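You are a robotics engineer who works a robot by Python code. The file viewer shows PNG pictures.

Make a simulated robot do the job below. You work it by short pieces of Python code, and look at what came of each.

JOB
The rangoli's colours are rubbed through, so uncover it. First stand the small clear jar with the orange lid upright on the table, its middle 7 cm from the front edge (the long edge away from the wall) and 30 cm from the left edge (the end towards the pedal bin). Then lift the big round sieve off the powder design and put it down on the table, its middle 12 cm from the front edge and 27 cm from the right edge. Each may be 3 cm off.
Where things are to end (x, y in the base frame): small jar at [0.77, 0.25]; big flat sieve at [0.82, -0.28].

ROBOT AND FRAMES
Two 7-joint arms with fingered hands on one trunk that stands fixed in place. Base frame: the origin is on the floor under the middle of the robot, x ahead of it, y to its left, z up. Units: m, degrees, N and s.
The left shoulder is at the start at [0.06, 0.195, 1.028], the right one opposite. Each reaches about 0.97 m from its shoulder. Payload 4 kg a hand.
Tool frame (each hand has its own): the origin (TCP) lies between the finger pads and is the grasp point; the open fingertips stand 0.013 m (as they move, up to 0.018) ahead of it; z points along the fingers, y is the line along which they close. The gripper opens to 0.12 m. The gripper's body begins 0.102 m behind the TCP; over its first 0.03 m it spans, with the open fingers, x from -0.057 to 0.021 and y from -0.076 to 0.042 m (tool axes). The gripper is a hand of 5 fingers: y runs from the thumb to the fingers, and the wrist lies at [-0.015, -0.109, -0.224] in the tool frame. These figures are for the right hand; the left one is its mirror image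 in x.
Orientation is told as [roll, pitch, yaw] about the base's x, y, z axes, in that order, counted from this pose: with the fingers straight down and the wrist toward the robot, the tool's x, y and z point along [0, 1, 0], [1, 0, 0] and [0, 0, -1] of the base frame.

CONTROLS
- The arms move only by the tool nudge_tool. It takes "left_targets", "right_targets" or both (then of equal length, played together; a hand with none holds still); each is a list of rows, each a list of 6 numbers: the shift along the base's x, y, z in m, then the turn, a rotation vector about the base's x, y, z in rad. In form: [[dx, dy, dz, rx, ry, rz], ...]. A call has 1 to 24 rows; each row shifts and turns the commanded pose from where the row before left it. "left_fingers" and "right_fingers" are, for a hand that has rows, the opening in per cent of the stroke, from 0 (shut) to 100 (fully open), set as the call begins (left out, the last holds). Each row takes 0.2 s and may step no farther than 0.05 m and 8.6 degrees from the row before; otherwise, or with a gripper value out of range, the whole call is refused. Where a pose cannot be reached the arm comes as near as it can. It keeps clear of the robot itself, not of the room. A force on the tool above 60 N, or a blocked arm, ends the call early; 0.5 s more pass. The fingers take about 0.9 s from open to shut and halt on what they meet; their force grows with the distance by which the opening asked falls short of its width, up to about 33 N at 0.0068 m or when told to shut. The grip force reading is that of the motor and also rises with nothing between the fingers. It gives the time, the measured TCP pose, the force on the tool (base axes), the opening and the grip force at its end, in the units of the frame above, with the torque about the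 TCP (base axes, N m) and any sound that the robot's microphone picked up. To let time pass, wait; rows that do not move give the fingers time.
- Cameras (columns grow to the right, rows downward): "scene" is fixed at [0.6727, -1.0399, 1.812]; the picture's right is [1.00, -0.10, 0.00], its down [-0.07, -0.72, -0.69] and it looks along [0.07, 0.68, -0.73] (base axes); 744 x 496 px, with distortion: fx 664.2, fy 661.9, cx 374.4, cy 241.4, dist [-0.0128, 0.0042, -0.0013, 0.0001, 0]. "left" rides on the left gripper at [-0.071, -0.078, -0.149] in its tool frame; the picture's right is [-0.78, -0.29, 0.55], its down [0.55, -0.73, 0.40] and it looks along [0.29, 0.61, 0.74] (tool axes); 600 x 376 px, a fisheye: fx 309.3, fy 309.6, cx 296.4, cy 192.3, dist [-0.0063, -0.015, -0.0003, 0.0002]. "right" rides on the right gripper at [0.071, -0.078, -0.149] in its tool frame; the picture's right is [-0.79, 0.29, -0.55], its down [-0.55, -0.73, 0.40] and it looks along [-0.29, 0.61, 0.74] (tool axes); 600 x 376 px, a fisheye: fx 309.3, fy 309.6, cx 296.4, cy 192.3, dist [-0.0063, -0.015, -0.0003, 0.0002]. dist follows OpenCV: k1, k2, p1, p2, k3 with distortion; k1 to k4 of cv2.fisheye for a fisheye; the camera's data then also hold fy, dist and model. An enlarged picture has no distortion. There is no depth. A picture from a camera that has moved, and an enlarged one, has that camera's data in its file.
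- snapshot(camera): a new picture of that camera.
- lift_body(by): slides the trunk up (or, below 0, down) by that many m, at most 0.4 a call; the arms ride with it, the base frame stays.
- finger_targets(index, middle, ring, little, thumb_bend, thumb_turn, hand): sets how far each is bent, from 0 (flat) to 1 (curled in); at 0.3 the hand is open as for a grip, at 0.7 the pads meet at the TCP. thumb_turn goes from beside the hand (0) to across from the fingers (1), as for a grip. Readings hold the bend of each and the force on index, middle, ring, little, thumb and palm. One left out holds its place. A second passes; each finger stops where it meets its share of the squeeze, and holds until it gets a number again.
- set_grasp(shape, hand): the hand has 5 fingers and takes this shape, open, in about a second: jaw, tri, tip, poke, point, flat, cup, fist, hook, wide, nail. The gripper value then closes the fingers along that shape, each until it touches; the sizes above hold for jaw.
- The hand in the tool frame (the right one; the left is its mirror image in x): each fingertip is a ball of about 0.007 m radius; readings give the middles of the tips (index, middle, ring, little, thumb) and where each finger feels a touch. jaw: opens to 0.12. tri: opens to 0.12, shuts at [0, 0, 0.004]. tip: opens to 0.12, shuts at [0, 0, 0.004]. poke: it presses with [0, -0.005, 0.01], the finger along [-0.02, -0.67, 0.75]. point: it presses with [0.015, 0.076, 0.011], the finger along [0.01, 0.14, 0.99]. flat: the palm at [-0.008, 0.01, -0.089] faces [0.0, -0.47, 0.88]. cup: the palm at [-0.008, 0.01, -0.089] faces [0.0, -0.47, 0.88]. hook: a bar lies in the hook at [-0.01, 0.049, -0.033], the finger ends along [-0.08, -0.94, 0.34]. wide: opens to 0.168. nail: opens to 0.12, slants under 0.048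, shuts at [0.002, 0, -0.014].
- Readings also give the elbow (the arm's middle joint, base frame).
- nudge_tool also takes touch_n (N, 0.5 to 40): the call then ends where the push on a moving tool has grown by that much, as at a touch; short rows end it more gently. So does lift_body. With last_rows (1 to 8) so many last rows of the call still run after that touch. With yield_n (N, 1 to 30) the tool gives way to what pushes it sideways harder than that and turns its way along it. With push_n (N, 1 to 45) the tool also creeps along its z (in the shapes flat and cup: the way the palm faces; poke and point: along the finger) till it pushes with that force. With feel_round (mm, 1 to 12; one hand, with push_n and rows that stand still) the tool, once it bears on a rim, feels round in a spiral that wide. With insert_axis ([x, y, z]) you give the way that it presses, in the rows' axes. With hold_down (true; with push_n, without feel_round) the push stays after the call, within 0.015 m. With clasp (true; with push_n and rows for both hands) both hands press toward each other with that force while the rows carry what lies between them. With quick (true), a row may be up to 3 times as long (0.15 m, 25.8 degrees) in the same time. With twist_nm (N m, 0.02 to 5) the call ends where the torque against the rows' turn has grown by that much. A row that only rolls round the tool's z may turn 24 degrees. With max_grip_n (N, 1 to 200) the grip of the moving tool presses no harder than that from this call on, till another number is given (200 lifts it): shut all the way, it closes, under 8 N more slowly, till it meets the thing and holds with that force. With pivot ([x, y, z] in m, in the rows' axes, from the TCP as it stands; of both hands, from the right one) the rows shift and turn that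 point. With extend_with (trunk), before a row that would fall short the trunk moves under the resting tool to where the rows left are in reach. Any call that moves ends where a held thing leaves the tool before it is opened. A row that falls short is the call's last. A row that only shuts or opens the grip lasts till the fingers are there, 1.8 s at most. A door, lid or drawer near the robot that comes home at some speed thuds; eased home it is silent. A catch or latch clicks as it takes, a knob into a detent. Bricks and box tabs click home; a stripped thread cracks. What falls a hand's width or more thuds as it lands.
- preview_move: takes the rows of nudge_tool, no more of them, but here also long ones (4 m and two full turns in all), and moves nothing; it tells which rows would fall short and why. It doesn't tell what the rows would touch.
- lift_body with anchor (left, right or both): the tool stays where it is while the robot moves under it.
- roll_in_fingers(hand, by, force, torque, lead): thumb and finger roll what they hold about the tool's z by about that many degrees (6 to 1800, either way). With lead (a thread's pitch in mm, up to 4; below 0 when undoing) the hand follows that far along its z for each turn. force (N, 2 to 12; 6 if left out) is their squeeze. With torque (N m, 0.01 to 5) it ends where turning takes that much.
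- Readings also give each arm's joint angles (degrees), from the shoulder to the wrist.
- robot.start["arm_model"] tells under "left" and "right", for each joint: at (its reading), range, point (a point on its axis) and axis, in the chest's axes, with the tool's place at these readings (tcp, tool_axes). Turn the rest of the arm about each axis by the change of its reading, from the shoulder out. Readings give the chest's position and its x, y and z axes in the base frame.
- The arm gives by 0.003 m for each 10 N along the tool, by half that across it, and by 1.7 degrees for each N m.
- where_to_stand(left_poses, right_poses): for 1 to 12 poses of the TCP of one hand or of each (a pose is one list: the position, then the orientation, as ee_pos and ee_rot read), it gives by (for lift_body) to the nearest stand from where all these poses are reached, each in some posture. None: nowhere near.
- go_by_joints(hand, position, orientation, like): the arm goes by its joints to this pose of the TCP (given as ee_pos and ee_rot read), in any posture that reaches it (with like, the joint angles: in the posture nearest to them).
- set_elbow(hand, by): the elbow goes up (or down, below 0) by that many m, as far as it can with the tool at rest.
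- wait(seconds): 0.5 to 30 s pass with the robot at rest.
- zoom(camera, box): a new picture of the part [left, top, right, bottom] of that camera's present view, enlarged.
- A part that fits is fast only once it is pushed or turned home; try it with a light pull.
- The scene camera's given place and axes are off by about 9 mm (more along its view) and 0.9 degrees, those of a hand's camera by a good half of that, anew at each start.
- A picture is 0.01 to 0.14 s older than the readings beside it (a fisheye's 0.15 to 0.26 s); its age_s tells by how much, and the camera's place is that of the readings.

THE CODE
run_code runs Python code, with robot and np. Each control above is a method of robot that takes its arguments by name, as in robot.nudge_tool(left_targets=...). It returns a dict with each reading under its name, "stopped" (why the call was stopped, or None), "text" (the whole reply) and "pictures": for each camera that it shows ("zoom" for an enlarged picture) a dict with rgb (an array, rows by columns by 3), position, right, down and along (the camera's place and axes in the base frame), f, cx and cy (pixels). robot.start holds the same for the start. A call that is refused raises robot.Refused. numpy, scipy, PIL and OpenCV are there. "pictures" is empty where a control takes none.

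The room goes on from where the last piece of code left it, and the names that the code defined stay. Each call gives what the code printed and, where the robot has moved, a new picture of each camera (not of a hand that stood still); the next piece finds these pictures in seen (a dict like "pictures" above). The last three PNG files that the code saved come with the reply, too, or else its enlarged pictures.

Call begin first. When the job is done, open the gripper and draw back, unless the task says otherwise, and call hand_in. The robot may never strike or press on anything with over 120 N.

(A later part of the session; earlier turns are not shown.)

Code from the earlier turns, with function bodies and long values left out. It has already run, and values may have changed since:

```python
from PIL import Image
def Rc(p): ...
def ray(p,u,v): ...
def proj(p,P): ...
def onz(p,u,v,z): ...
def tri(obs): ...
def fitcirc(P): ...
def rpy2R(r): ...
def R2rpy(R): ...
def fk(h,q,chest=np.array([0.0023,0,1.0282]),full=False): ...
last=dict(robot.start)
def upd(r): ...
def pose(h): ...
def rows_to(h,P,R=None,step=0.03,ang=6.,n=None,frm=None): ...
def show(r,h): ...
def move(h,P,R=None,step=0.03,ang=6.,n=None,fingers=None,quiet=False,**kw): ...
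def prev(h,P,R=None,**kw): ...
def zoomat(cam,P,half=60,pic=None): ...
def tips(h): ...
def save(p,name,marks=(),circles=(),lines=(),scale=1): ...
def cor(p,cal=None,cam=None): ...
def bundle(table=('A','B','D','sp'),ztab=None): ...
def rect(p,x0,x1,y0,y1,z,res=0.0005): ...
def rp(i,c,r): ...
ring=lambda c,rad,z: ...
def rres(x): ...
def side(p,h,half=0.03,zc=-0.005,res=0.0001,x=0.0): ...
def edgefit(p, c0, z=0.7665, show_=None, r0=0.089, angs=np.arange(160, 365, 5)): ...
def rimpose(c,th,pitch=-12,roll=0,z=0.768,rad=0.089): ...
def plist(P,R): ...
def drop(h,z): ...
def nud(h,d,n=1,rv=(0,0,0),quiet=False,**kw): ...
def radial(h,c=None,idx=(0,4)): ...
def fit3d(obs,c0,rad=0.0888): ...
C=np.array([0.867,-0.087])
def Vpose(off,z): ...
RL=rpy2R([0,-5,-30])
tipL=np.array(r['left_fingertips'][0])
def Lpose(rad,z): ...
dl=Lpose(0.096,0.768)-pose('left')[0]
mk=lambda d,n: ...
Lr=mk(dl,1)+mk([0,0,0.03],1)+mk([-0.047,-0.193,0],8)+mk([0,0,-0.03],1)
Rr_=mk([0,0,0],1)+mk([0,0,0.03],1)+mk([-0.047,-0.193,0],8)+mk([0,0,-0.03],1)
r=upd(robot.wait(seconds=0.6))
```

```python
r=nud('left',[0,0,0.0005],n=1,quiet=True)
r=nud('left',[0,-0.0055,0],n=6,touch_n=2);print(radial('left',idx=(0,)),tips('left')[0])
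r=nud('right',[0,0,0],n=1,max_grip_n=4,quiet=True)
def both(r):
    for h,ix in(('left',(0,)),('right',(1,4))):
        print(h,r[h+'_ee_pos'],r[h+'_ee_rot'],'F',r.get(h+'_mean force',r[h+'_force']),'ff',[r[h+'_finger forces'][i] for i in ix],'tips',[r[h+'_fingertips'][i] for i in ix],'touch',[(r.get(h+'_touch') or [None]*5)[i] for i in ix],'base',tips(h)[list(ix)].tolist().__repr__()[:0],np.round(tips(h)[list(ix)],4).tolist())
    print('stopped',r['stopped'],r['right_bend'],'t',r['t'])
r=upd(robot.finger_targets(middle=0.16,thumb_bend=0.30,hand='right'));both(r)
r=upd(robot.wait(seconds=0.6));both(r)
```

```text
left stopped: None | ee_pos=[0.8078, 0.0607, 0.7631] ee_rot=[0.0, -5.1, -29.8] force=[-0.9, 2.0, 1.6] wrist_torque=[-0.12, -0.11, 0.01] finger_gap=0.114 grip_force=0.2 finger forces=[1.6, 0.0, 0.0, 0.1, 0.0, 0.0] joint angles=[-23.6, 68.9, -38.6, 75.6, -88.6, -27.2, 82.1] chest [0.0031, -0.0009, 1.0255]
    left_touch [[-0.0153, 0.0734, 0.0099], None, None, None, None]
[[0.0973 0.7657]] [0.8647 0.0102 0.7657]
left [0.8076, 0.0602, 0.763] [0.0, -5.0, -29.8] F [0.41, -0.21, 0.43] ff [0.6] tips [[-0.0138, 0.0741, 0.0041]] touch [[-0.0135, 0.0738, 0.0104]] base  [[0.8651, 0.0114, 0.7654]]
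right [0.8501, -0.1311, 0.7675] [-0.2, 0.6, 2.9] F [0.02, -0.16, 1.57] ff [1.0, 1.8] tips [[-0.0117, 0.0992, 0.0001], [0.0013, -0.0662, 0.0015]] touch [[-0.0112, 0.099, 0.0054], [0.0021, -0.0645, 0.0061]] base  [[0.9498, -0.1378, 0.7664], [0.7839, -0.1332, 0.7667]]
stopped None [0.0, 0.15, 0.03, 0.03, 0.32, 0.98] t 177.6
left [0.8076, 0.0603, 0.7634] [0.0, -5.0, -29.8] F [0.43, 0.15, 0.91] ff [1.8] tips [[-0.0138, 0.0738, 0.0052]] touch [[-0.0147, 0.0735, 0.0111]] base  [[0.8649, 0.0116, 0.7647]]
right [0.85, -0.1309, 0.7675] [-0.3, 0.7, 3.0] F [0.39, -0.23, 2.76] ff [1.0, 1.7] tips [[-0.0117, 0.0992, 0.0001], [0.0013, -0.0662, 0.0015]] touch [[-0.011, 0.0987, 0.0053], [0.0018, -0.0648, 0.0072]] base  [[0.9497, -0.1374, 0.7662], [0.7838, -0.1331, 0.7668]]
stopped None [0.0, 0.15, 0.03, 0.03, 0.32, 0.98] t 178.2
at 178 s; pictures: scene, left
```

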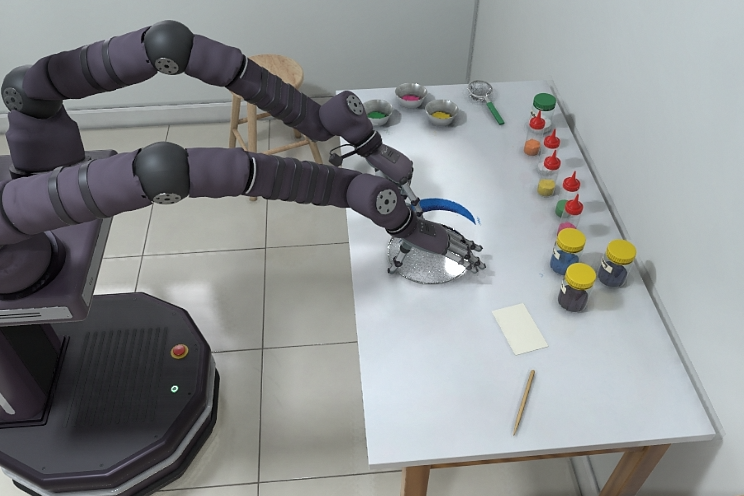

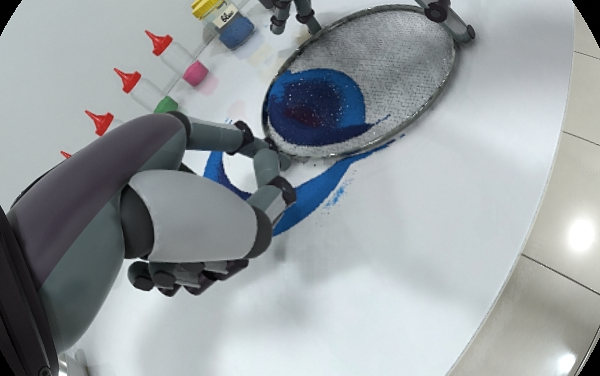

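```python
r=nud('right',[0,0,0.0007],n=1,quiet=True)
r=upd(robot.wait(seconds=0.6));both(r)
b=zoomat('right',[0.867,0.008,0.768],35);b2=zoomat('right',tips('right')[1],35);c=zoomat('scene',tips('right')[4],20)
```

```text
left [0.8075, 0.0603, 0.763] [0.0, -5.0, -29.8] F [-0.45, 0.66, 0.83] ff [0.8] tips [[-0.0141, 0.0757, 0.0036]] touch [[-0.0148, 0.075, 0.0098]] base  [[0.8662, 0.0104, 0.766]]
right [0.8503, -0.1309, 0.7682] [-0.2, 0.7, 2.8] F [0.26, -0.42, 1.37] ff [1.4, 0.3] tips [[-0.011, 0.0983, 0.0009], [-0.0007, -0.0684, 0.0007]] touch [[-0.0098, 0.0977, 0.0058], [-0.0008, -0.0682, 0.0072]] base  [[0.949, -0.1371, 0.7661], [0.782, -0.1349, 0.7683]]
stopped None [0.0, 0.16, 0.03, 0.03, 0.26, 1.0] t 179.2
at 179 s; pictures: scene, left, 355_zoom.png, 357_zoom.png, 359_zoom.png
```

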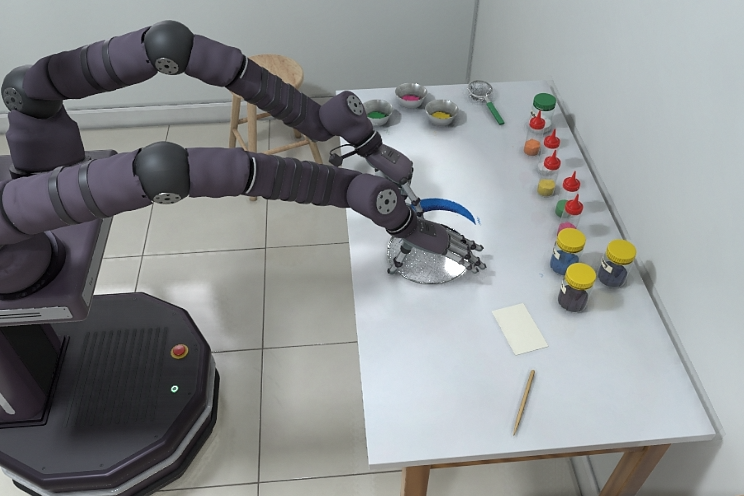

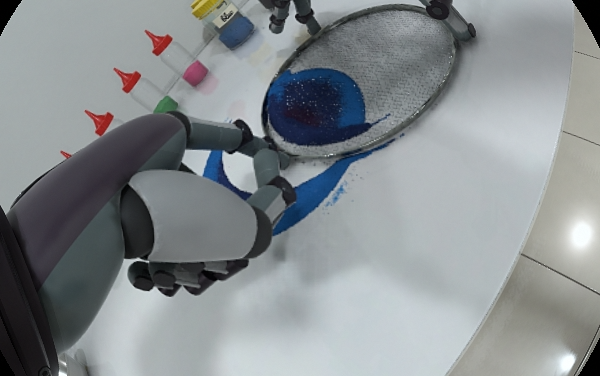

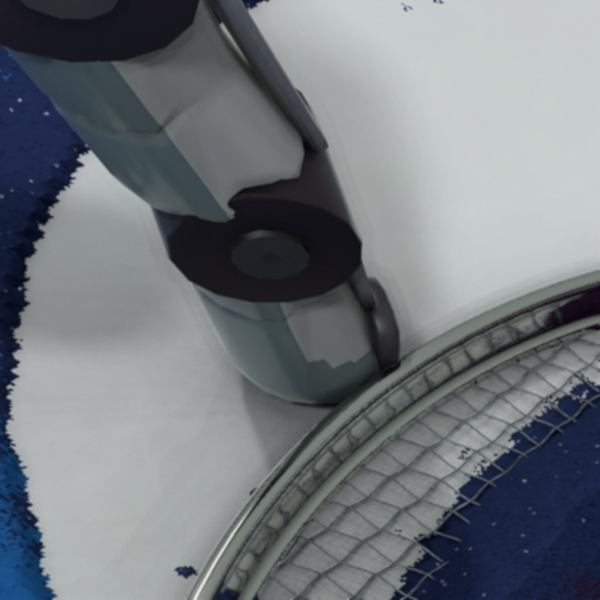

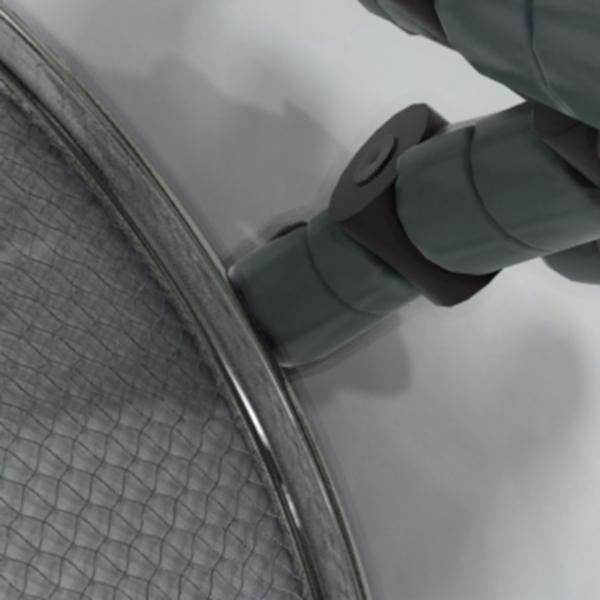

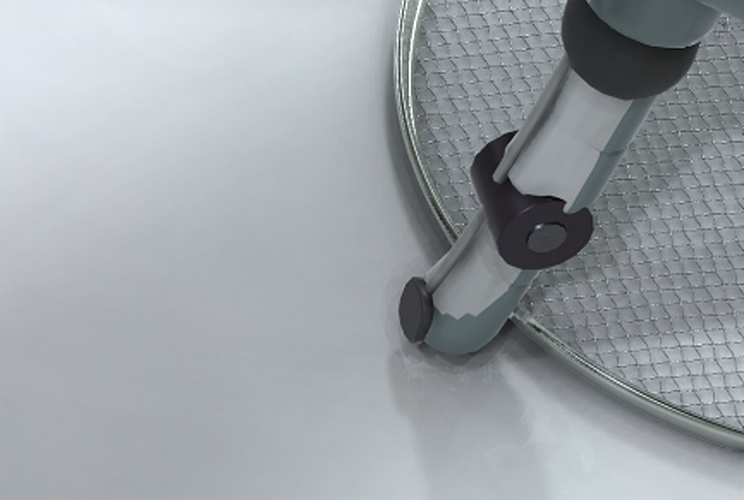

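```python
r=nud('left',[0,-0.002,0.0003],n=2,quiet=True)
r=upd(robot.wait(seconds=0.6));both(r)
r=upd(robot.finger_targets(middle=0.18,thumb_bend=0.35,hand='right'))
r=upd(robot.wait(seconds=1));both(r)
```

```text
left [0.81, 0.0571, 0.7645] [0.0, -5.0, -29.6] F [-0.07, 0.98, 0.51] ff [1.5] tips [[-0.0141, 0.0757, 0.0036]] touch [[-0.0161, 0.078, 0.0087]] base  [[0.8689, 0.0074, 0.7675]]
right [0.8499, -0.1305, 0.7689] [-0.2, 0.5, 2.7] F [0.24, -0.73, 0.81] ff [1.6, 1.9] tips [[-0.0106, 0.097, 0.0014], [-0.0008, -0.0671, 0.0013]] touch [[-0.009, 0.0944, 0.0039], [0.0007, -0.0628, 0.004]] base  [[0.9473, -0.1365, 0.7667], [0.7829, -0.1345, 0.7682]]
stopped None [0.0, 0.16, 0.03, 0.03, 0.34, 0.98] t 180.9
left [0.81, 0.0574, 0.7644] [0.0, -5.0, -29.5] F [-0.1, 2.36, 0.53] ff [2.5] tips [[-0.0147, 0.0752, 0.0039]] touch [[-0.0178, 0.0795, 0.0056]] base  [[0.8683, 0.0075, 0.7671]]
right [0.8498, -0.1304, 0.7692] [-0.2, 0.7, 2.9] F [0.24, -1.82, 1.54] ff [2.4, 1.9] tips [[-0.0113, 0.0966, 0.0009], [-0.0001, -0.0669, 0.0013]] touch [[-0.0083, 0.0938, 0.0036], [0.0024, -0.0619, 0.0035]] base  [[0.9468, -0.1368, 0.7672], [0.783, -0.1339, 0.7687]]
stopped None [0.0, 0.16, 0.03, 0.03, 0.27, 0.99] t 183.1
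at 183 s; pictures: scene
```

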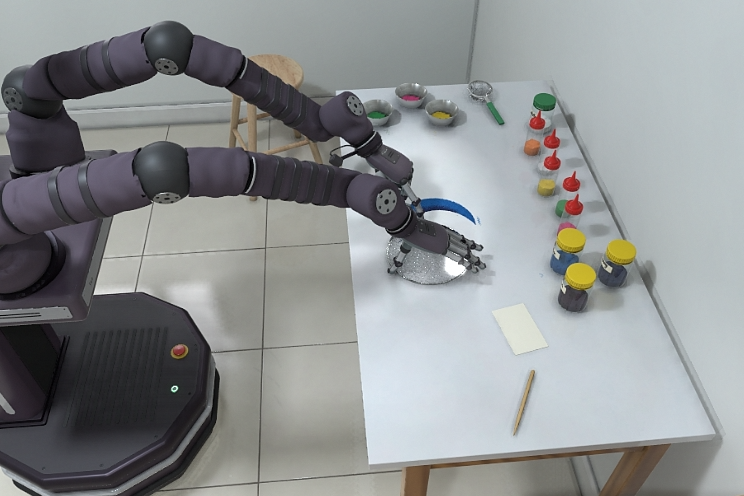

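```python
r=upd(robot.nudge_tool(left_targets=[[0,0,-0.0005,0,0,0]]*2+[[0]*6]*3,right_targets=[[0,0,-0.0008,0,0,0]]*2+[[0]*6]*3,max_grip_n=10));both(r)
r=upd(robot.finger_targets(middle=0.20,thumb_bend=0.38,hand='right'))
r=upd(robot.wait(seconds=1));both(r)
```

```text
left [0.8102, 0.0569, 0.764] [0.0, -5.2, -29.6] F [-0.08, 2.71, 2.06] ff [4.2] tips [[-0.0142, 0.0756, 0.0047]] touch [[-0.0174, 0.0779, 0.0066]] base  [[0.869, 0.0072, 0.7662]]
right [0.8507, -0.132, 0.7698] [-0.1, 0.5, 2.6] F [1.45, -2.14, 3.23] ff [4.2, 2.3] tips [[-0.0107, 0.0956, 0.0018], [-0.0001, -0.0679, 0.0005]] touch [[-0.0079, 0.0937, 0.0031], [0.0033, -0.0633, 0.0035]] base  [[0.9467, -0.1384, 0.7672], [0.7829, -0.1352, 0.7699]]
stopped None [0.0, 0.17, 0.03, 0.03, 0.27, 0.98] t 184.4
left [0.8093, 0.0565, 0.7638] [-0.1, -5.4, -29.7] F [0.43, 2.6, 1.34] ff [3.2] tips [[-0.0142, 0.075, 0.0041]] touch [[-0.0178, 0.0782, 0.0072]] base  [[0.8675, 0.007, 0.7668]]
right [0.8521, -0.1321, 0.7678] [-0.2, 0.2, 2.6] F [1.16, -2.22, 3.55] ff [4.5, 1.5] tips [[-0.0116, 0.0952, 0.0009], [-0.0017, -0.0694, 0.001]] touch [[-0.0093, 0.0958, 0.0057], [0.0011, -0.0637, 0.0029]] base  [[0.9477, -0.1394, 0.7666], [0.7828, -0.137, 0.767]]
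stopped None [0.0, 0.17, 0.03, 0.03, 0.28, 0.99] t 186.7
at 187 s; pictures: scene
```

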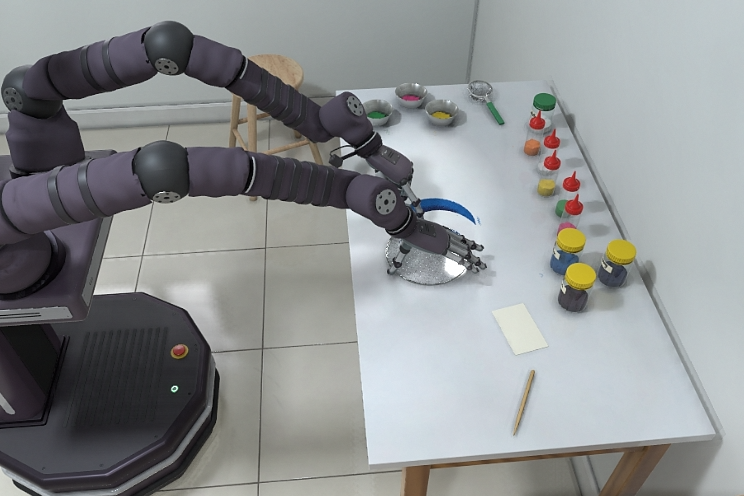

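```python
r=upd(robot.nudge_tool(right_targets=[[0,0,0.0002,0,float(np.radians(-0.6)),0]]+[[0]*6]*3));both(r)
r=upd(robot.finger_targets(thumb_bend=0.42,hand='right'))
r=upd(robot.wait(seconds=1));both(r);print(r['right_grip_force'])
```

```text
left [0.8091, 0.0568, 0.7635] [-0.1, -5.4, -29.7] F [-0.23, 1.78, 1.97] ff [3.6] tips [[-0.0142, 0.075, 0.0041]] touch [[-0.0178, 0.0777, 0.0078]] base  [[0.8673, 0.0073, 0.7665]]
right [0.8517, -0.1319, 0.7676] [-0.2, -0.2, 2.4] F [1.64, -2.39, 3.32] ff [4.2, 2.0] tips [[-0.0114, 0.0937, 0.0023], [-0.0019, -0.0702, 0.0]] touch [[-0.0082, 0.094, 0.0048], [0.0009, -0.0655, 0.0034]] base  [[0.9458, -0.1394, 0.7657], [0.7816, -0.1367, 0.7674]]
stopped None [0.0, 0.18, 0.03, 0.03, 0.28, 0.99] t 187.7
left [0.809, 0.0567, 0.7637] [-0.1, -5.4, -29.7] F [-0.19, 2.23, 1.46] ff [3.7] tips [[-0.0142, 0.075, 0.0041]] touch [[-0.0168, 0.0783, 0.0077]] base  [[0.8672, 0.0072, 0.7667]]
right [0.8521, -0.1323, 0.7678] [-0.3, -0.2, 2.3] F [0.45, -1.78, 3.84] ff [4.9, 2.2] tips [[-0.0118, 0.0925, 0.0019], [-0.0019, -0.0702, 0.0]] touch [[-0.0083, 0.0932, 0.0058], [0.0011, -0.065, 0.0013]] base  [[0.945, -0.1404, 0.7663], [0.782, -0.137, 0.7676]]
stopped None [0.0, 0.18, 0.03, 0.03, 0.24, 1.0] t 189.7
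3.3
at 190 s; pictures: scene, left
```

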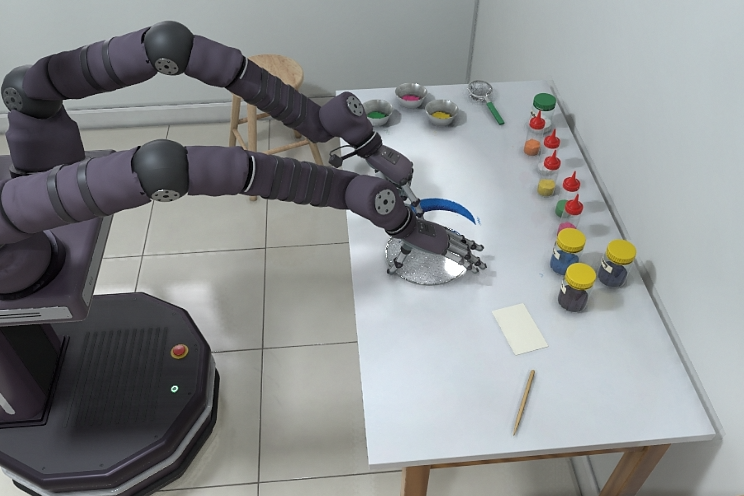

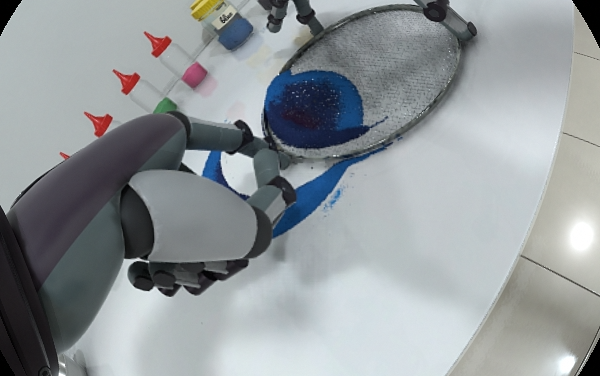

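```python
r=upd(robot.nudge_tool(right_targets=[[0]*6]*3,max_grip_n=16));both(r);print(r['right_grip_force'])
r=upd(robot.finger_targets(thumb_bend=0.45,hand='right'))
r=upd(robot.wait(seconds=1));both(r);print(r['right_grip_force'])
b=zoomat('right',[0.867,0.008,0.768],35);b2=zoomat('right',tips('right')[1],35);c=zoomat('scene',tips('right')[4],20)
```

```text
left [0.8091, 0.0567, 0.7636] [-0.1, -5.4, -29.7] F [-0.4, 1.9, 1.96] ff [3.6] tips [[-0.0142, 0.075, 0.0041]] touch [[-0.0163, 0.0772, 0.0072]] base  [[0.8673, 0.0072, 0.7666]]
right [0.8523, -0.1318, 0.7679] [-0.2, -0.2, 2.6] F [1.29, -2.09, 3.76] ff [5.8, 2.4] tips [[-0.0126, 0.092, 0.0013], [-0.0019, -0.0702, 0.0]] touch [[-0.0096, 0.0919, 0.0057], [0.0007, -0.0645, 0.0013]] base  [[0.9448, -0.1402, 0.767], [0.7823, -0.1369, 0.7677]]
stopped None [0.02, 0.18, 0.03, 0.03, 0.24, 1.0] t 190.5
3.9
left [0.809, 0.0566, 0.7637] [-0.1, -5.4, -29.8] F [-0.8, 2.14, 1.85] ff [3.4] tips [[-0.0142, 0.0751, 0.0041]] touch [[-0.0175, 0.0761, 0.0085]] base  [[0.8672, 0.0069, 0.7667]]
right [0.8521, -0.1323, 0.7675] [-0.2, -0.4, 2.3] F [1.68, -2.46, 4.09] ff [6.4, 2.4] tips [[-0.0104, 0.0906, 0.0024], [-0.0045, -0.0689, -0.0004]] touch [[-0.0074, 0.0925, 0.0059], [-0.0016, -0.0639, 0.0032]] base  [[0.9431, -0.1391, 0.7658], [0.7834, -0.1396, 0.7674]]
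stopped None [0.0, 0.19, 0.03, 0.03, 0.26, 1.0] t 192.4
4.2
at 192 s; pictures: scene, right, 378_zoom.png, 380_zoom.png, 382_zoom.png
```

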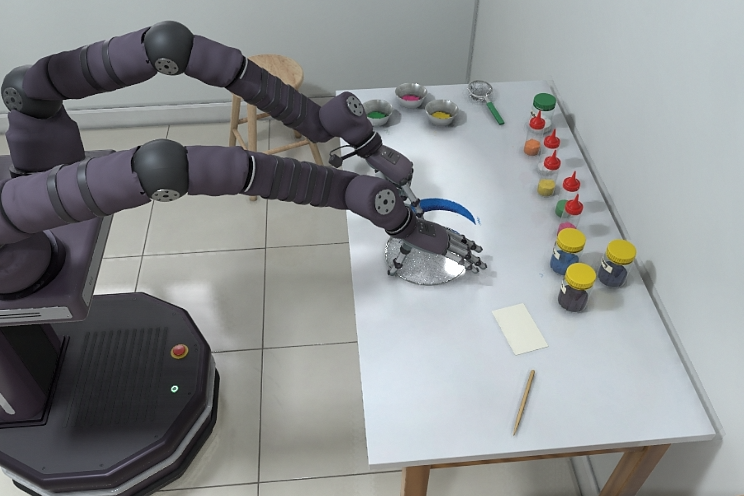

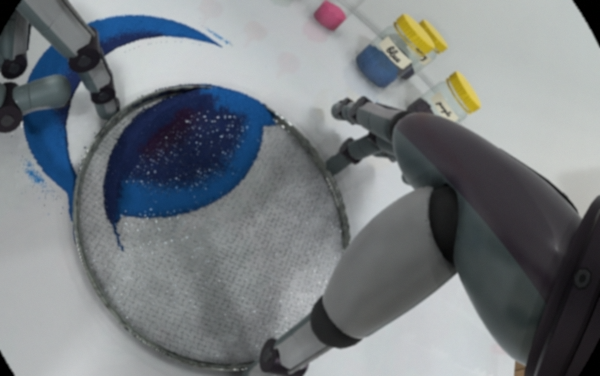

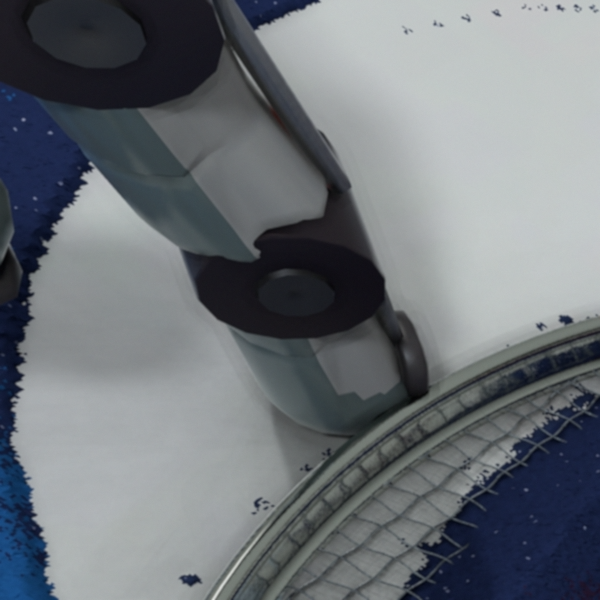

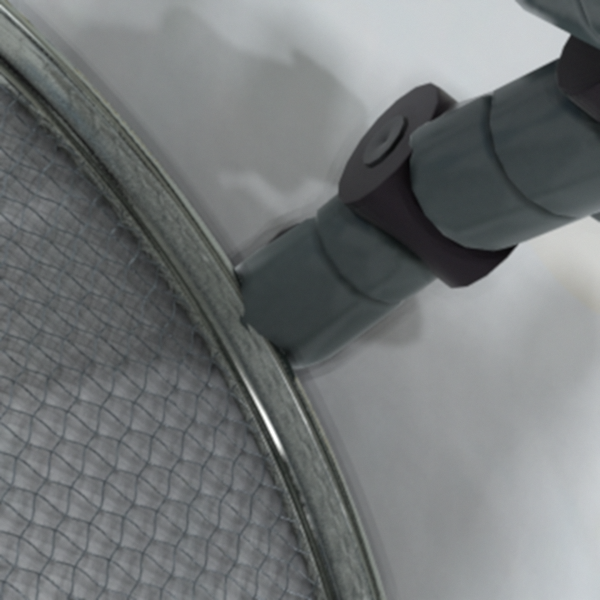

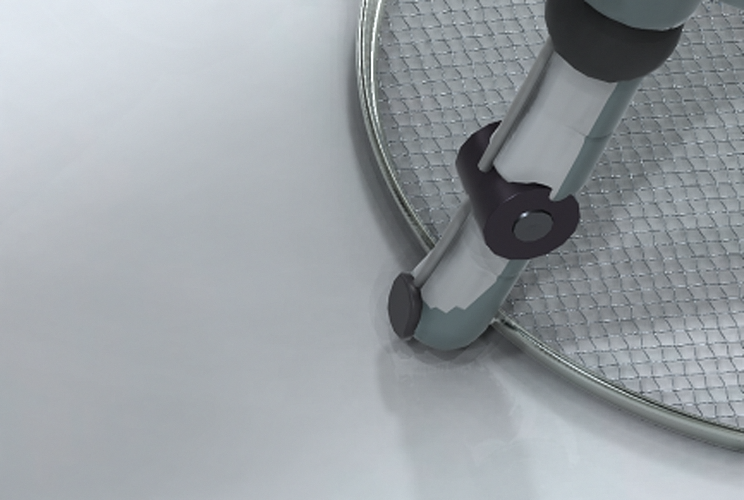

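```python
r=upd(robot.lift_body(by=0.007));both(r)
r=upd(robot.wait(seconds=0.6));both(r)
b=zoomat('right',[0.867,0.008,0.772],45);b2=zoomat('left',[0.86,-0.08,0.772],100);c=zoomat('scene',[0.86,-0.13,0.77],50)
```

```text
left [0.808, 0.0573, 0.769] [0.0, -5.0, -30.1] F [0.0, -0.1, -0.4] ff [0.1] tips [[-0.0151, 0.0752, 0.0051]] touch [None] base  [[0.8656, 0.0064, 0.7705]]
right [0.8496, -0.1306, 0.7739] [-0.2, 0.4, 2.5] F [-0.9, -0.8, 2.0] ff [0.2, 2.0] tips [[-0.0114, 0.0885, 0.0029], [-0.006, -0.0646, 0.0026]] touch [None, [-0.0036, -0.0631, 0.0081]] base  [[0.9385, -0.1381, 0.7704], [0.7853, -0.1394, 0.7718]]
stopped the held thing left the tool; the commanded pose is now the measured one [0.03, 0.2, 0.03, 0.03, 0.32, 1.0] t 193.8
left [0.808, 0.0575, 0.7691] [-0.1, -5.0, -30.0] F [0.13, 0.03, -0.09] ff [0.0] tips [[-0.0151, 0.0752, 0.0051]] touch [None] base  [[0.8657, 0.0067, 0.7706]]
right [0.8496, -0.1305, 0.7741] [-0.2, 0.4, 2.5] F [-0.53, -0.17, 1.95] ff [0.2, 2.4] tips [[-0.0114, 0.0885, 0.0029], [-0.0064, -0.0644, 0.0023]] touch [None, [-0.0042, -0.0623, 0.0078]] base  [[0.9385, -0.138, 0.7706], [0.7855, -0.1397, 0.7723]]
stopped None [0.03, 0.2, 0.03, 0.03, 0.25, 1.0] t 194.4
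at 194 s; pictures: scene, right, left, 387_zoom.png, 389_zoom.png, 391_zoom.png
```

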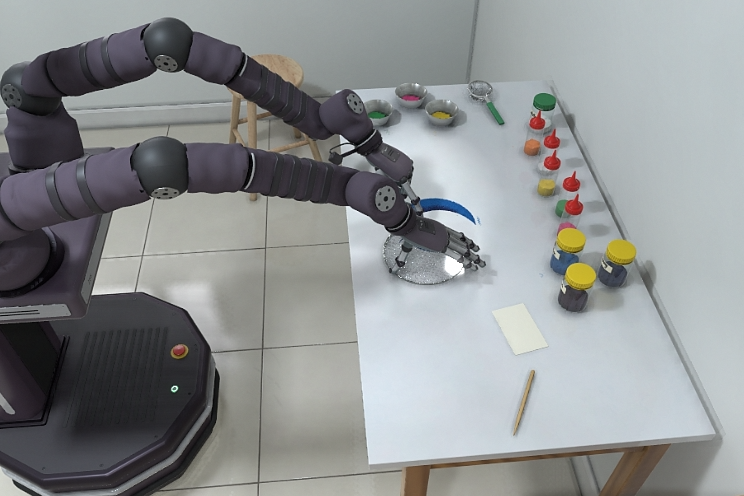

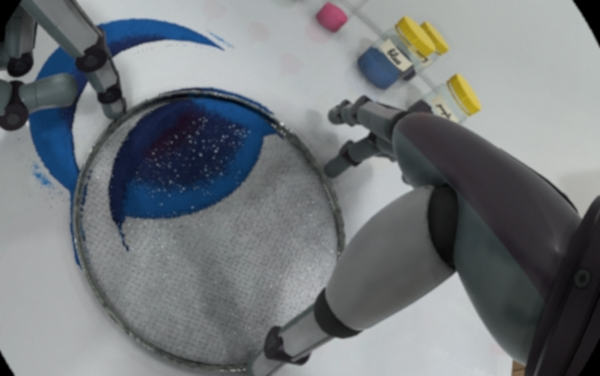

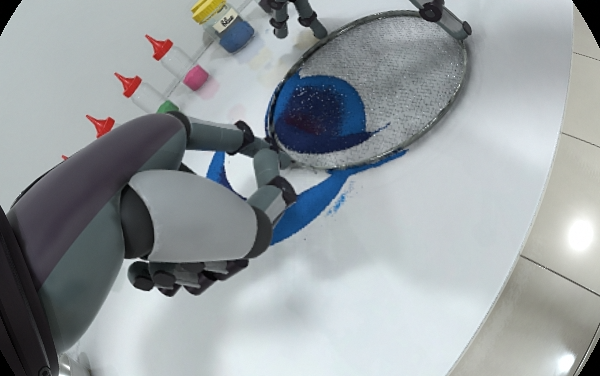

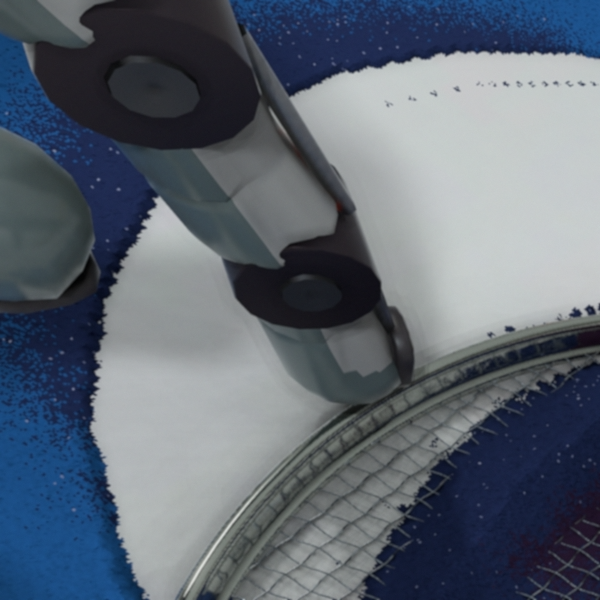

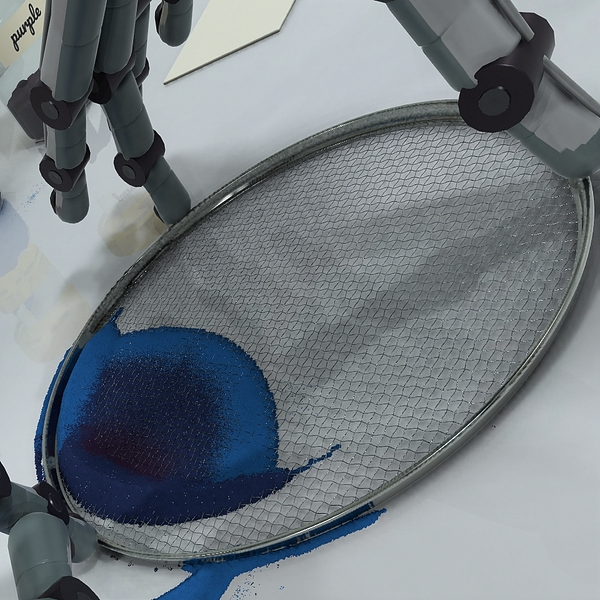

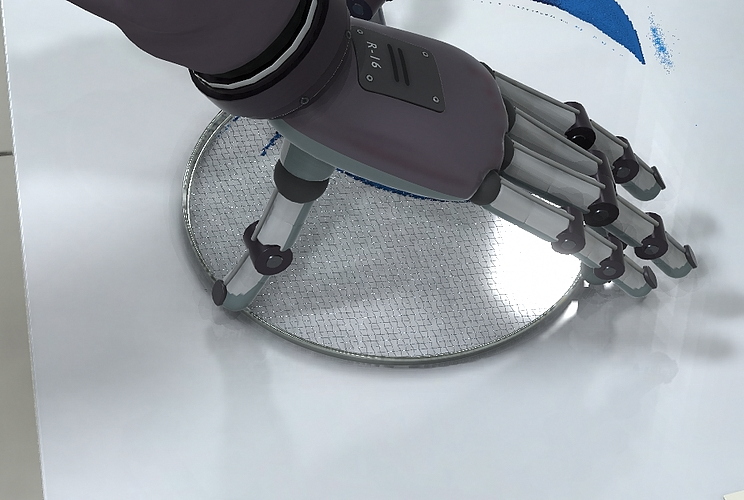

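```python
r=upd(robot.finger_targets(thumb_bend=0.30,hand='right'));both(r)
r=upd(robot.nudge_tool(left_targets=[[0,0.0005,0.002,0,0,0]]*5,right_targets=[[0,0,0.002,0,0,0]]*5));both(r)
r=upd(robot.nudge_tool(left_targets=[[0,0.002,0.006,0,0,0]]*4,right_targets=[[0,0,0.008,0,0,0]]*4));both(r)
R8=zoomat('right',[0.862,-0.09,0.765],170);L8=zoomat('left',[0.862,-0.09,0.765],110)
pr=robot.snapshot(camera='right')['pictures']['right'];pr['cam']='right'
for p in (R8,L8,pr): print(edgefit(cor(p),[0.861,-0.09],z=0.7645,angs=np.r_[70:110:5,170:200:5,240:345:5]))
Image.fromarray(rect(cor(pr),0.75,1.03,-0.22,0.12,0.762,0.0005)).save('a.png')
```

```text
left [0.8081, 0.0575, 0.769] [-0.1, -5.0, -30.0] F [-0.01, -0.12, 0.14] ff [0.1] tips [[-0.0151, 0.0752, 0.0051]] touch [None] base  [[0.8658, 0.0067, 0.7705]]
right [0.8507, -0.1328, 0.7718] [-0.2, 0.1, 2.7] F [-0.04, 0.0, 0.65] ff [0.2, 0.2] tips [[-0.0114, 0.0885, 0.0029], [-0.0059, -0.0672, 0.0012]] touch [None, None] base  [[0.9396, -0.14, 0.7688], [0.7839, -0.1419, 0.7707]]
stopped None [0.03, 0.2, 0.03, 0.03, 0.26, 1.0] t 196.7
left [0.809, 0.0599, 0.7787] [-0.1, -5.0, -30.0] F [-0.4, -0.6, 0.8] ff [0.0] tips [[-0.0151, 0.0752, 0.0051]] touch [None] base  [[0.8667, 0.0091, 0.7802]]
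right [0.8504, -0.1319, 0.783] [-0.1, 0.1, 2.7] F [-0.1, -0.1, 0.5] ff [0.1, 0.0] tips [[-0.0114, 0.0885, 0.0029], [-0.006, -0.066, 0.0]] touch [None, None] base  [[0.9393, -0.1391, 0.78], [0.7848, -0.141, 0.7831]]
stopped None [0.03, 0.2, 0.03, 0.03, 0.27, 1.0] t 198.3
left [0.809, 0.0675, 0.804] [-0.1, -5.0, -30.0] F [0.6, 0.3, 0.7] ff [0.0] tips [[-0.0151, 0.0752, 0.0051]] touch [None] base  [[0.8667, 0.0167, 0.8055]]
right [0.8488, -0.1305, 0.8154] [-0.2, 0.1, 2.7] F [0.1, 0.0, -0.6] ff [0.1, 0.0] tips [[-0.0114, 0.0885, 0.0029], [-0.006, -0.066, 0.0]] touch [None, None] base  [[0.9377, -0.1377, 0.8124], [0.7832, -0.1396, 0.8155]]
stopped None [0.03, 0.2, 0.03, 0.03, 0.27, 1.0] t 199.7
(array([ 0.8594, -0.0883]), np.float64(0.08640257613954738), np.float64(0.0014178653340189411))
(array([ 0.8578, -0.0882]), np.float64(0.08561692156928706), np.float64(0.0020816359331527084))
(array([ 0.859 , -0.0885]), np.float64(0.08650649899097605), np.float64(0.0019016411341631477))
at 200 s; pictures: scene, right, left, a.png
```

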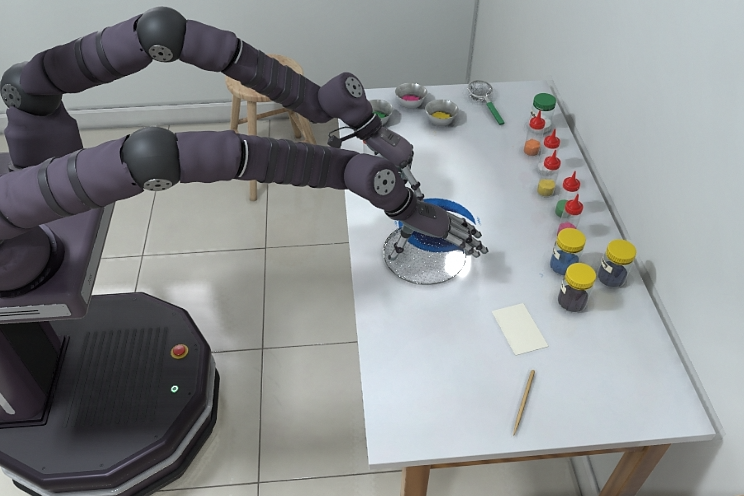

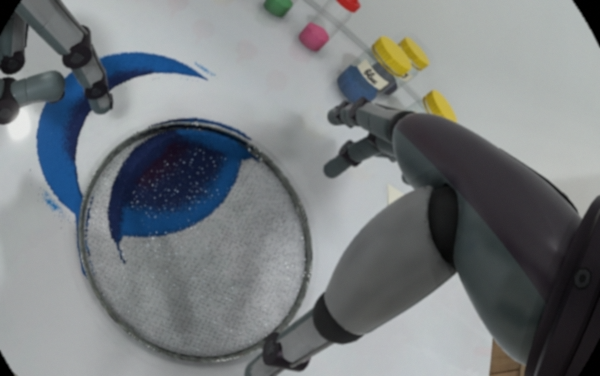

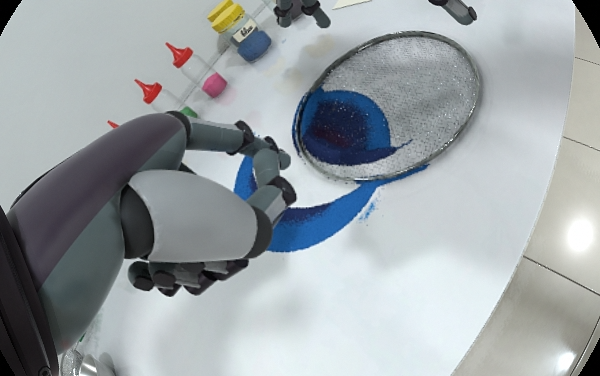

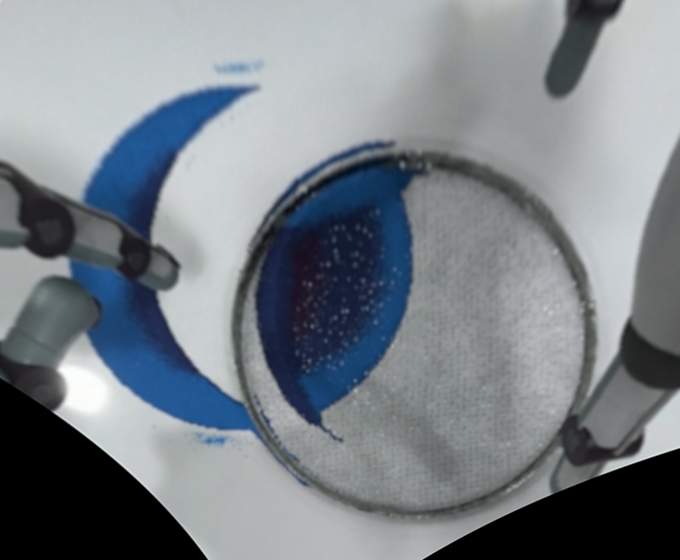

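```python
C=np.array([0.859,-0.0885])
RR=rpy2R([0,-10,48])
r=move('right',[0.79,-0.25,0.86],RR,step=0.012,ang=4)
r=upd(robot.set_grasp(shape='point',hand='right'));print(r['right_fingertips'],r['right_bend'])
r=upd(robot.finger_targets(index=0.26,middle=0.22,hand='right'))
r=upd(robot.wait(seconds=1));print(r['right_fingertips'],r['right_bend'],r['right_shape'])
print(tips('right'))
THR=258;nR=-np.array([np.cos(np.radians(THR)),np.sin(np.radians(THR)),0])
T=tips('right');print('along normal',T[:2]@nR,'z',T[:2,2])
c=zoomat('scene',T[0],40);b=zoomat('right',T[0],55)
```

```text
right stopped: None | ee_pos=[0.7903, -0.2529, 0.8578] ee_rot=[0.2, -9.9, 47.9] force=[-0.5, 0.1, 0.1] wrist_torque=[0.04, -0.03, 0.02] finger_gap=0.1655 grip_force=0.0 finger forces=[0.0, 0.0, 0.1, 0.0, 0.0, 0.0] joint angles=[35.2, 61.6, 57.7, 63.5, -38.4, 45.1, -43.6] chest [0.0023, -0.0015, 1.0328]
[[0.0146, 0.0764, 0.0032], [-0.0088, -0.0121, -0.0616], [-0.0234, -0.0137, -0.0686], [-0.0366, -0.0121, -0.0744], [0.0204, 0.0497, -0.0322]] [0.24, 0.97, 0.97, 0.97, 0.91, 0.62]
[[0.0068, 0.0739, 0.0017], [-0.0099, 0.0087, -0.0212], [-0.023, -0.0135, -0.0751], [-0.0357, -0.0117, -0.0791], [0.0204, 0.0462, -0.0293]] [0.26, 0.76, 1.0, 1.0, 0.98, 0.88] fingers
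[[ 0.8341 -0.1943  0.8707]
 [ 0.8008 -0.2561  0.8819]
 [ 0.7898 -0.2881  0.9311]
 [ 0.8    -0.2958  0.9353]
 [ 0.8023 -0.2094  0.8965]]
along normal [-0.0166 -0.084 ] z [0.8707 0.8819]
at 207 s; pictures: scene, right, 407_zoom.png, 409_zoom.png
```

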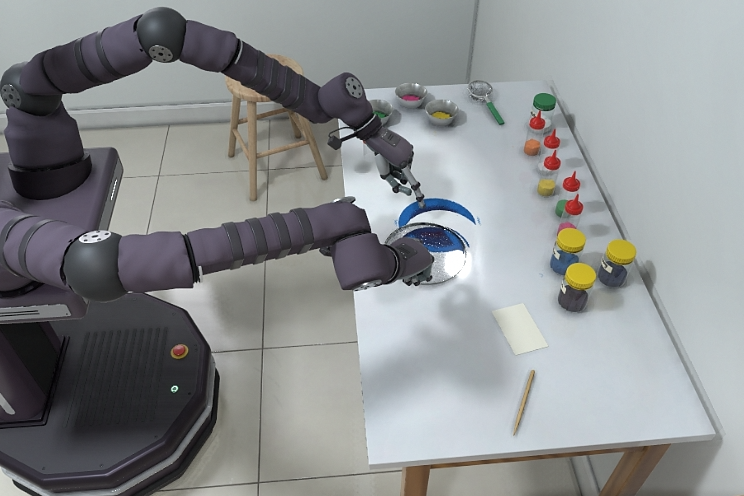

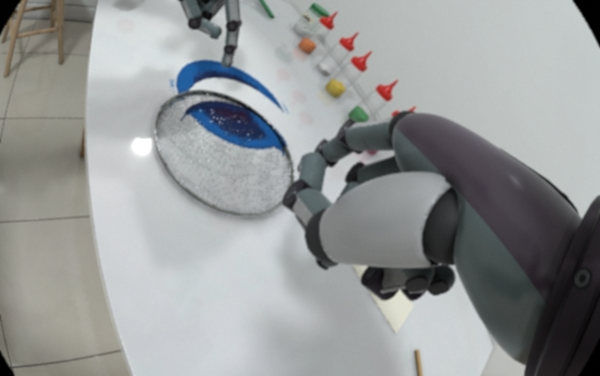

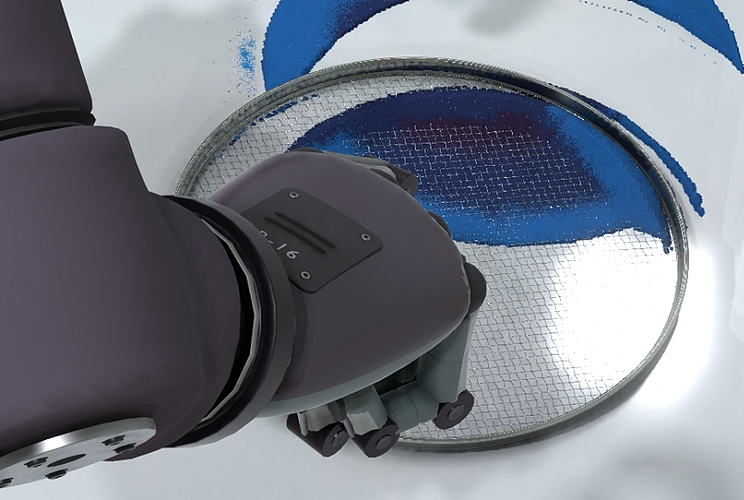

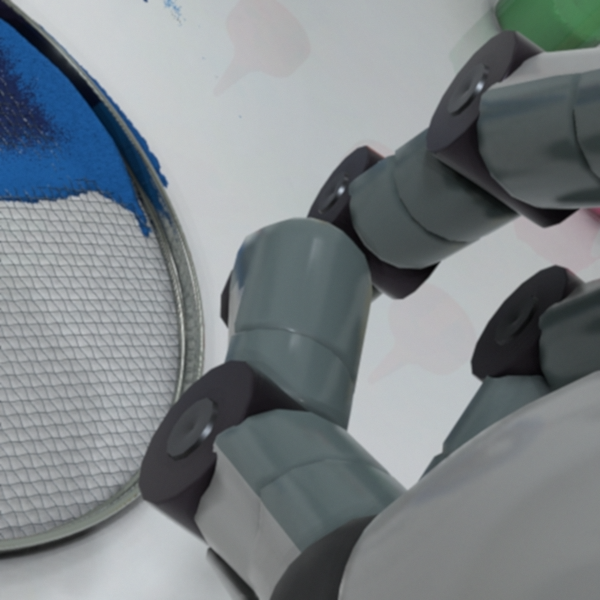

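```python
r=upd(robot.nudge_tool(right_targets=[[0]*6],max_grip_n=200))
r=upd(robot.finger_targets(index=0.26,middle=0.22,thumb_bend=0.3,thumb_turn=0.0,hand='right'))
for i in range(3):
    r=upd(robot.wait(seconds=1));print(r['right_fingertips'],r['right_bend'],r['right_finger forces'])
T=tips('right');print(T,'along normal',T[:2]@nR,'z',T[:2,2]);print(r['left_ee_pos'])
```

```text
[[0.0068, 0.0739, 0.0017], [-0.0107, 0.0849, 0.004], [-0.023, -0.0135, -0.0751], [-0.0357, -0.0117, -0.0791], [0.1097, -0.0514, -0.0537]] [0.26, 0.22, 1.0, 1.0, 0.28, 0.28] [0.1, 0.0, 0.0, 0.0, 0.0, 0.0]
[[0.0068, 0.0739, 0.0017], [-0.0107, 0.0849, 0.004], [-0.023, -0.0135, -0.0751], [-0.0357, -0.0117, -0.0791], [0.126, -0.0301, -0.0952]] [0.26, 0.22, 1.0, 1.0, 0.3, 0.0] [0.1, 0.1, 0.1, 0.0, 0.0, 0.0]
[[0.0068, 0.0739, 0.0017], [-0.0107, 0.0849, 0.004], [-0.023, -0.0135, -0.0751], [-0.0357, -0.0117, -0.0791], [0.126, -0.0301, -0.0952]] [0.26, 0.22, 1.0, 1.0, 0.3, 0.01] [0.1, 0.0, 0.0, 0.1, 0.1, 0.1]
[[ 0.8341 -0.1943  0.8707]
 [ 0.8547 -0.1977  0.8702]
 [ 0.7898 -0.2881  0.9311]
 [ 0.8    -0.2958  0.9353]
 [ 0.6661 -0.2029  0.9489]] along normal [-0.0166 -0.0157] z [0.8707 0.8702]
[0.809, 0.067, 0.8038]
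at 212 s; pictures: scene, right
```

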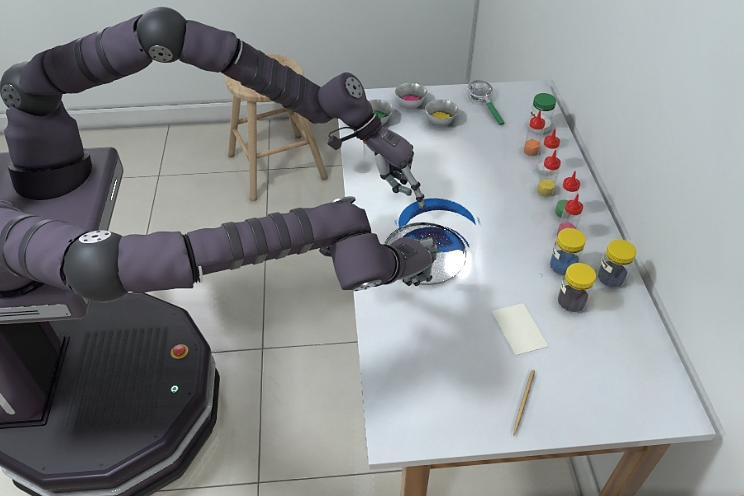

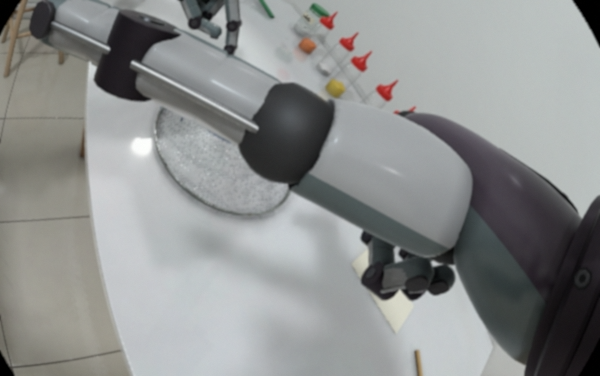

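```python
r=upd(robot.finger_targets(thumb_bend=0.55,thumb_turn=0.5,hand='right'))
r=upd(robot.wait(seconds=1.5));print(r['right_fingertips'],r['right_bend'],r['right_finger forces'])
T=tips('right');print(T)
ft=np.array(last['right_fingertips']);midR=(ft[0]+ft[1])/2
def Rpose(rad,z): return np.r_[C-rad*nR[:2],z]-RR@midR
THL=THR-180
RL=rpy2R([0,-5,-42])
def Lpose(rad,z): return np.r_[C+rad*nR[:2],z]-RL@np.array([-0.0145,0.0755,0.004])
D=np.array([0.82-C[0],-0.28-C[1],0])
print(Rpose(0.098,0.768),Lpose(0.098,0.768))
Lr=rows_to('left',Lpose(0.098,0.768),RL,n=2)+mk([0,0,0.025],1)+mk(D,8)+mk([0,0,-0.025],1)
Rr_=rows_to('right',Rpose(0.098,0.768),RR,n=2)+mk([0,0,0.025],1)+mk(D,8)+mk([0,0,-0.025],1)
print(robot.preview_move(left_targets=Lr,right_targets=Rr_)['text'])
for h,P,R,s in(('left',Lpose(0.098,0.768),RL,1),('right',Rpose(0.098,0.768),RR,-1)):
    for d in(0,1):
        w=P+d*D+R@np.array([0.015*s,-0.109,-0.224]);print(h,d,w,np.linalg.norm(w-[0.061,0.195*s,1.03]))
```

```text
[[0.0068, 0.0739, 0.0017], [-0.0107, 0.0849, 0.004], [-0.023, -0.0135, -0.0751], [-0.0357, -0.0117, -0.0791], [0.0774, -0.0282, -0.0204]] [0.26, 0.22, 1.0, 1.0, 0.58, 0.61] [0.0, 0.0, 0.1, 0.1, 0.0, 0.0]
[[ 0.8341 -0.1943  0.8707]
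 [ 0.8547 -0.1977  0.8702]
 [ 0.7898 -0.2881  0.9311]
 [ 0.8    -0.2958  0.9353]
 [ 0.7118 -0.2243  0.8752]]
[ 0.7845 -0.2415  0.757 ] [0.8329 0.0687 0.7654]
every row is in reach
left fingertips at the last pose, as now bent (base frame): [[0.838, -0.183, 0.767], [0.787, -0.103, 0.832], [0.794, -0.091, 0.839], [0.803, -0.082, 0.843], [0.811, -0.166, 0.8]]
right fingertips at the last pose, as now bent (base frame): [[0.79, -0.372, 0.768], [0.811, -0.376, 0.768], [0.745, -0.466, 0.829], [0.756, -0.474, 0.833], [0.667, -0.402, 0.772]]
left 0 [0.7478 0.1656 0.9791] 0.6892749144807799
left 1 [ 0.7088 -0.0259  0.9791] 0.6862947333276557
right 0 [ 0.6978 -0.3602  0.9587] 0.6617592216586391
right 1 [ 0.6588 -0.5517  0.9587] 0.6998115324365102
at 215 s; pictures: scene, right
```

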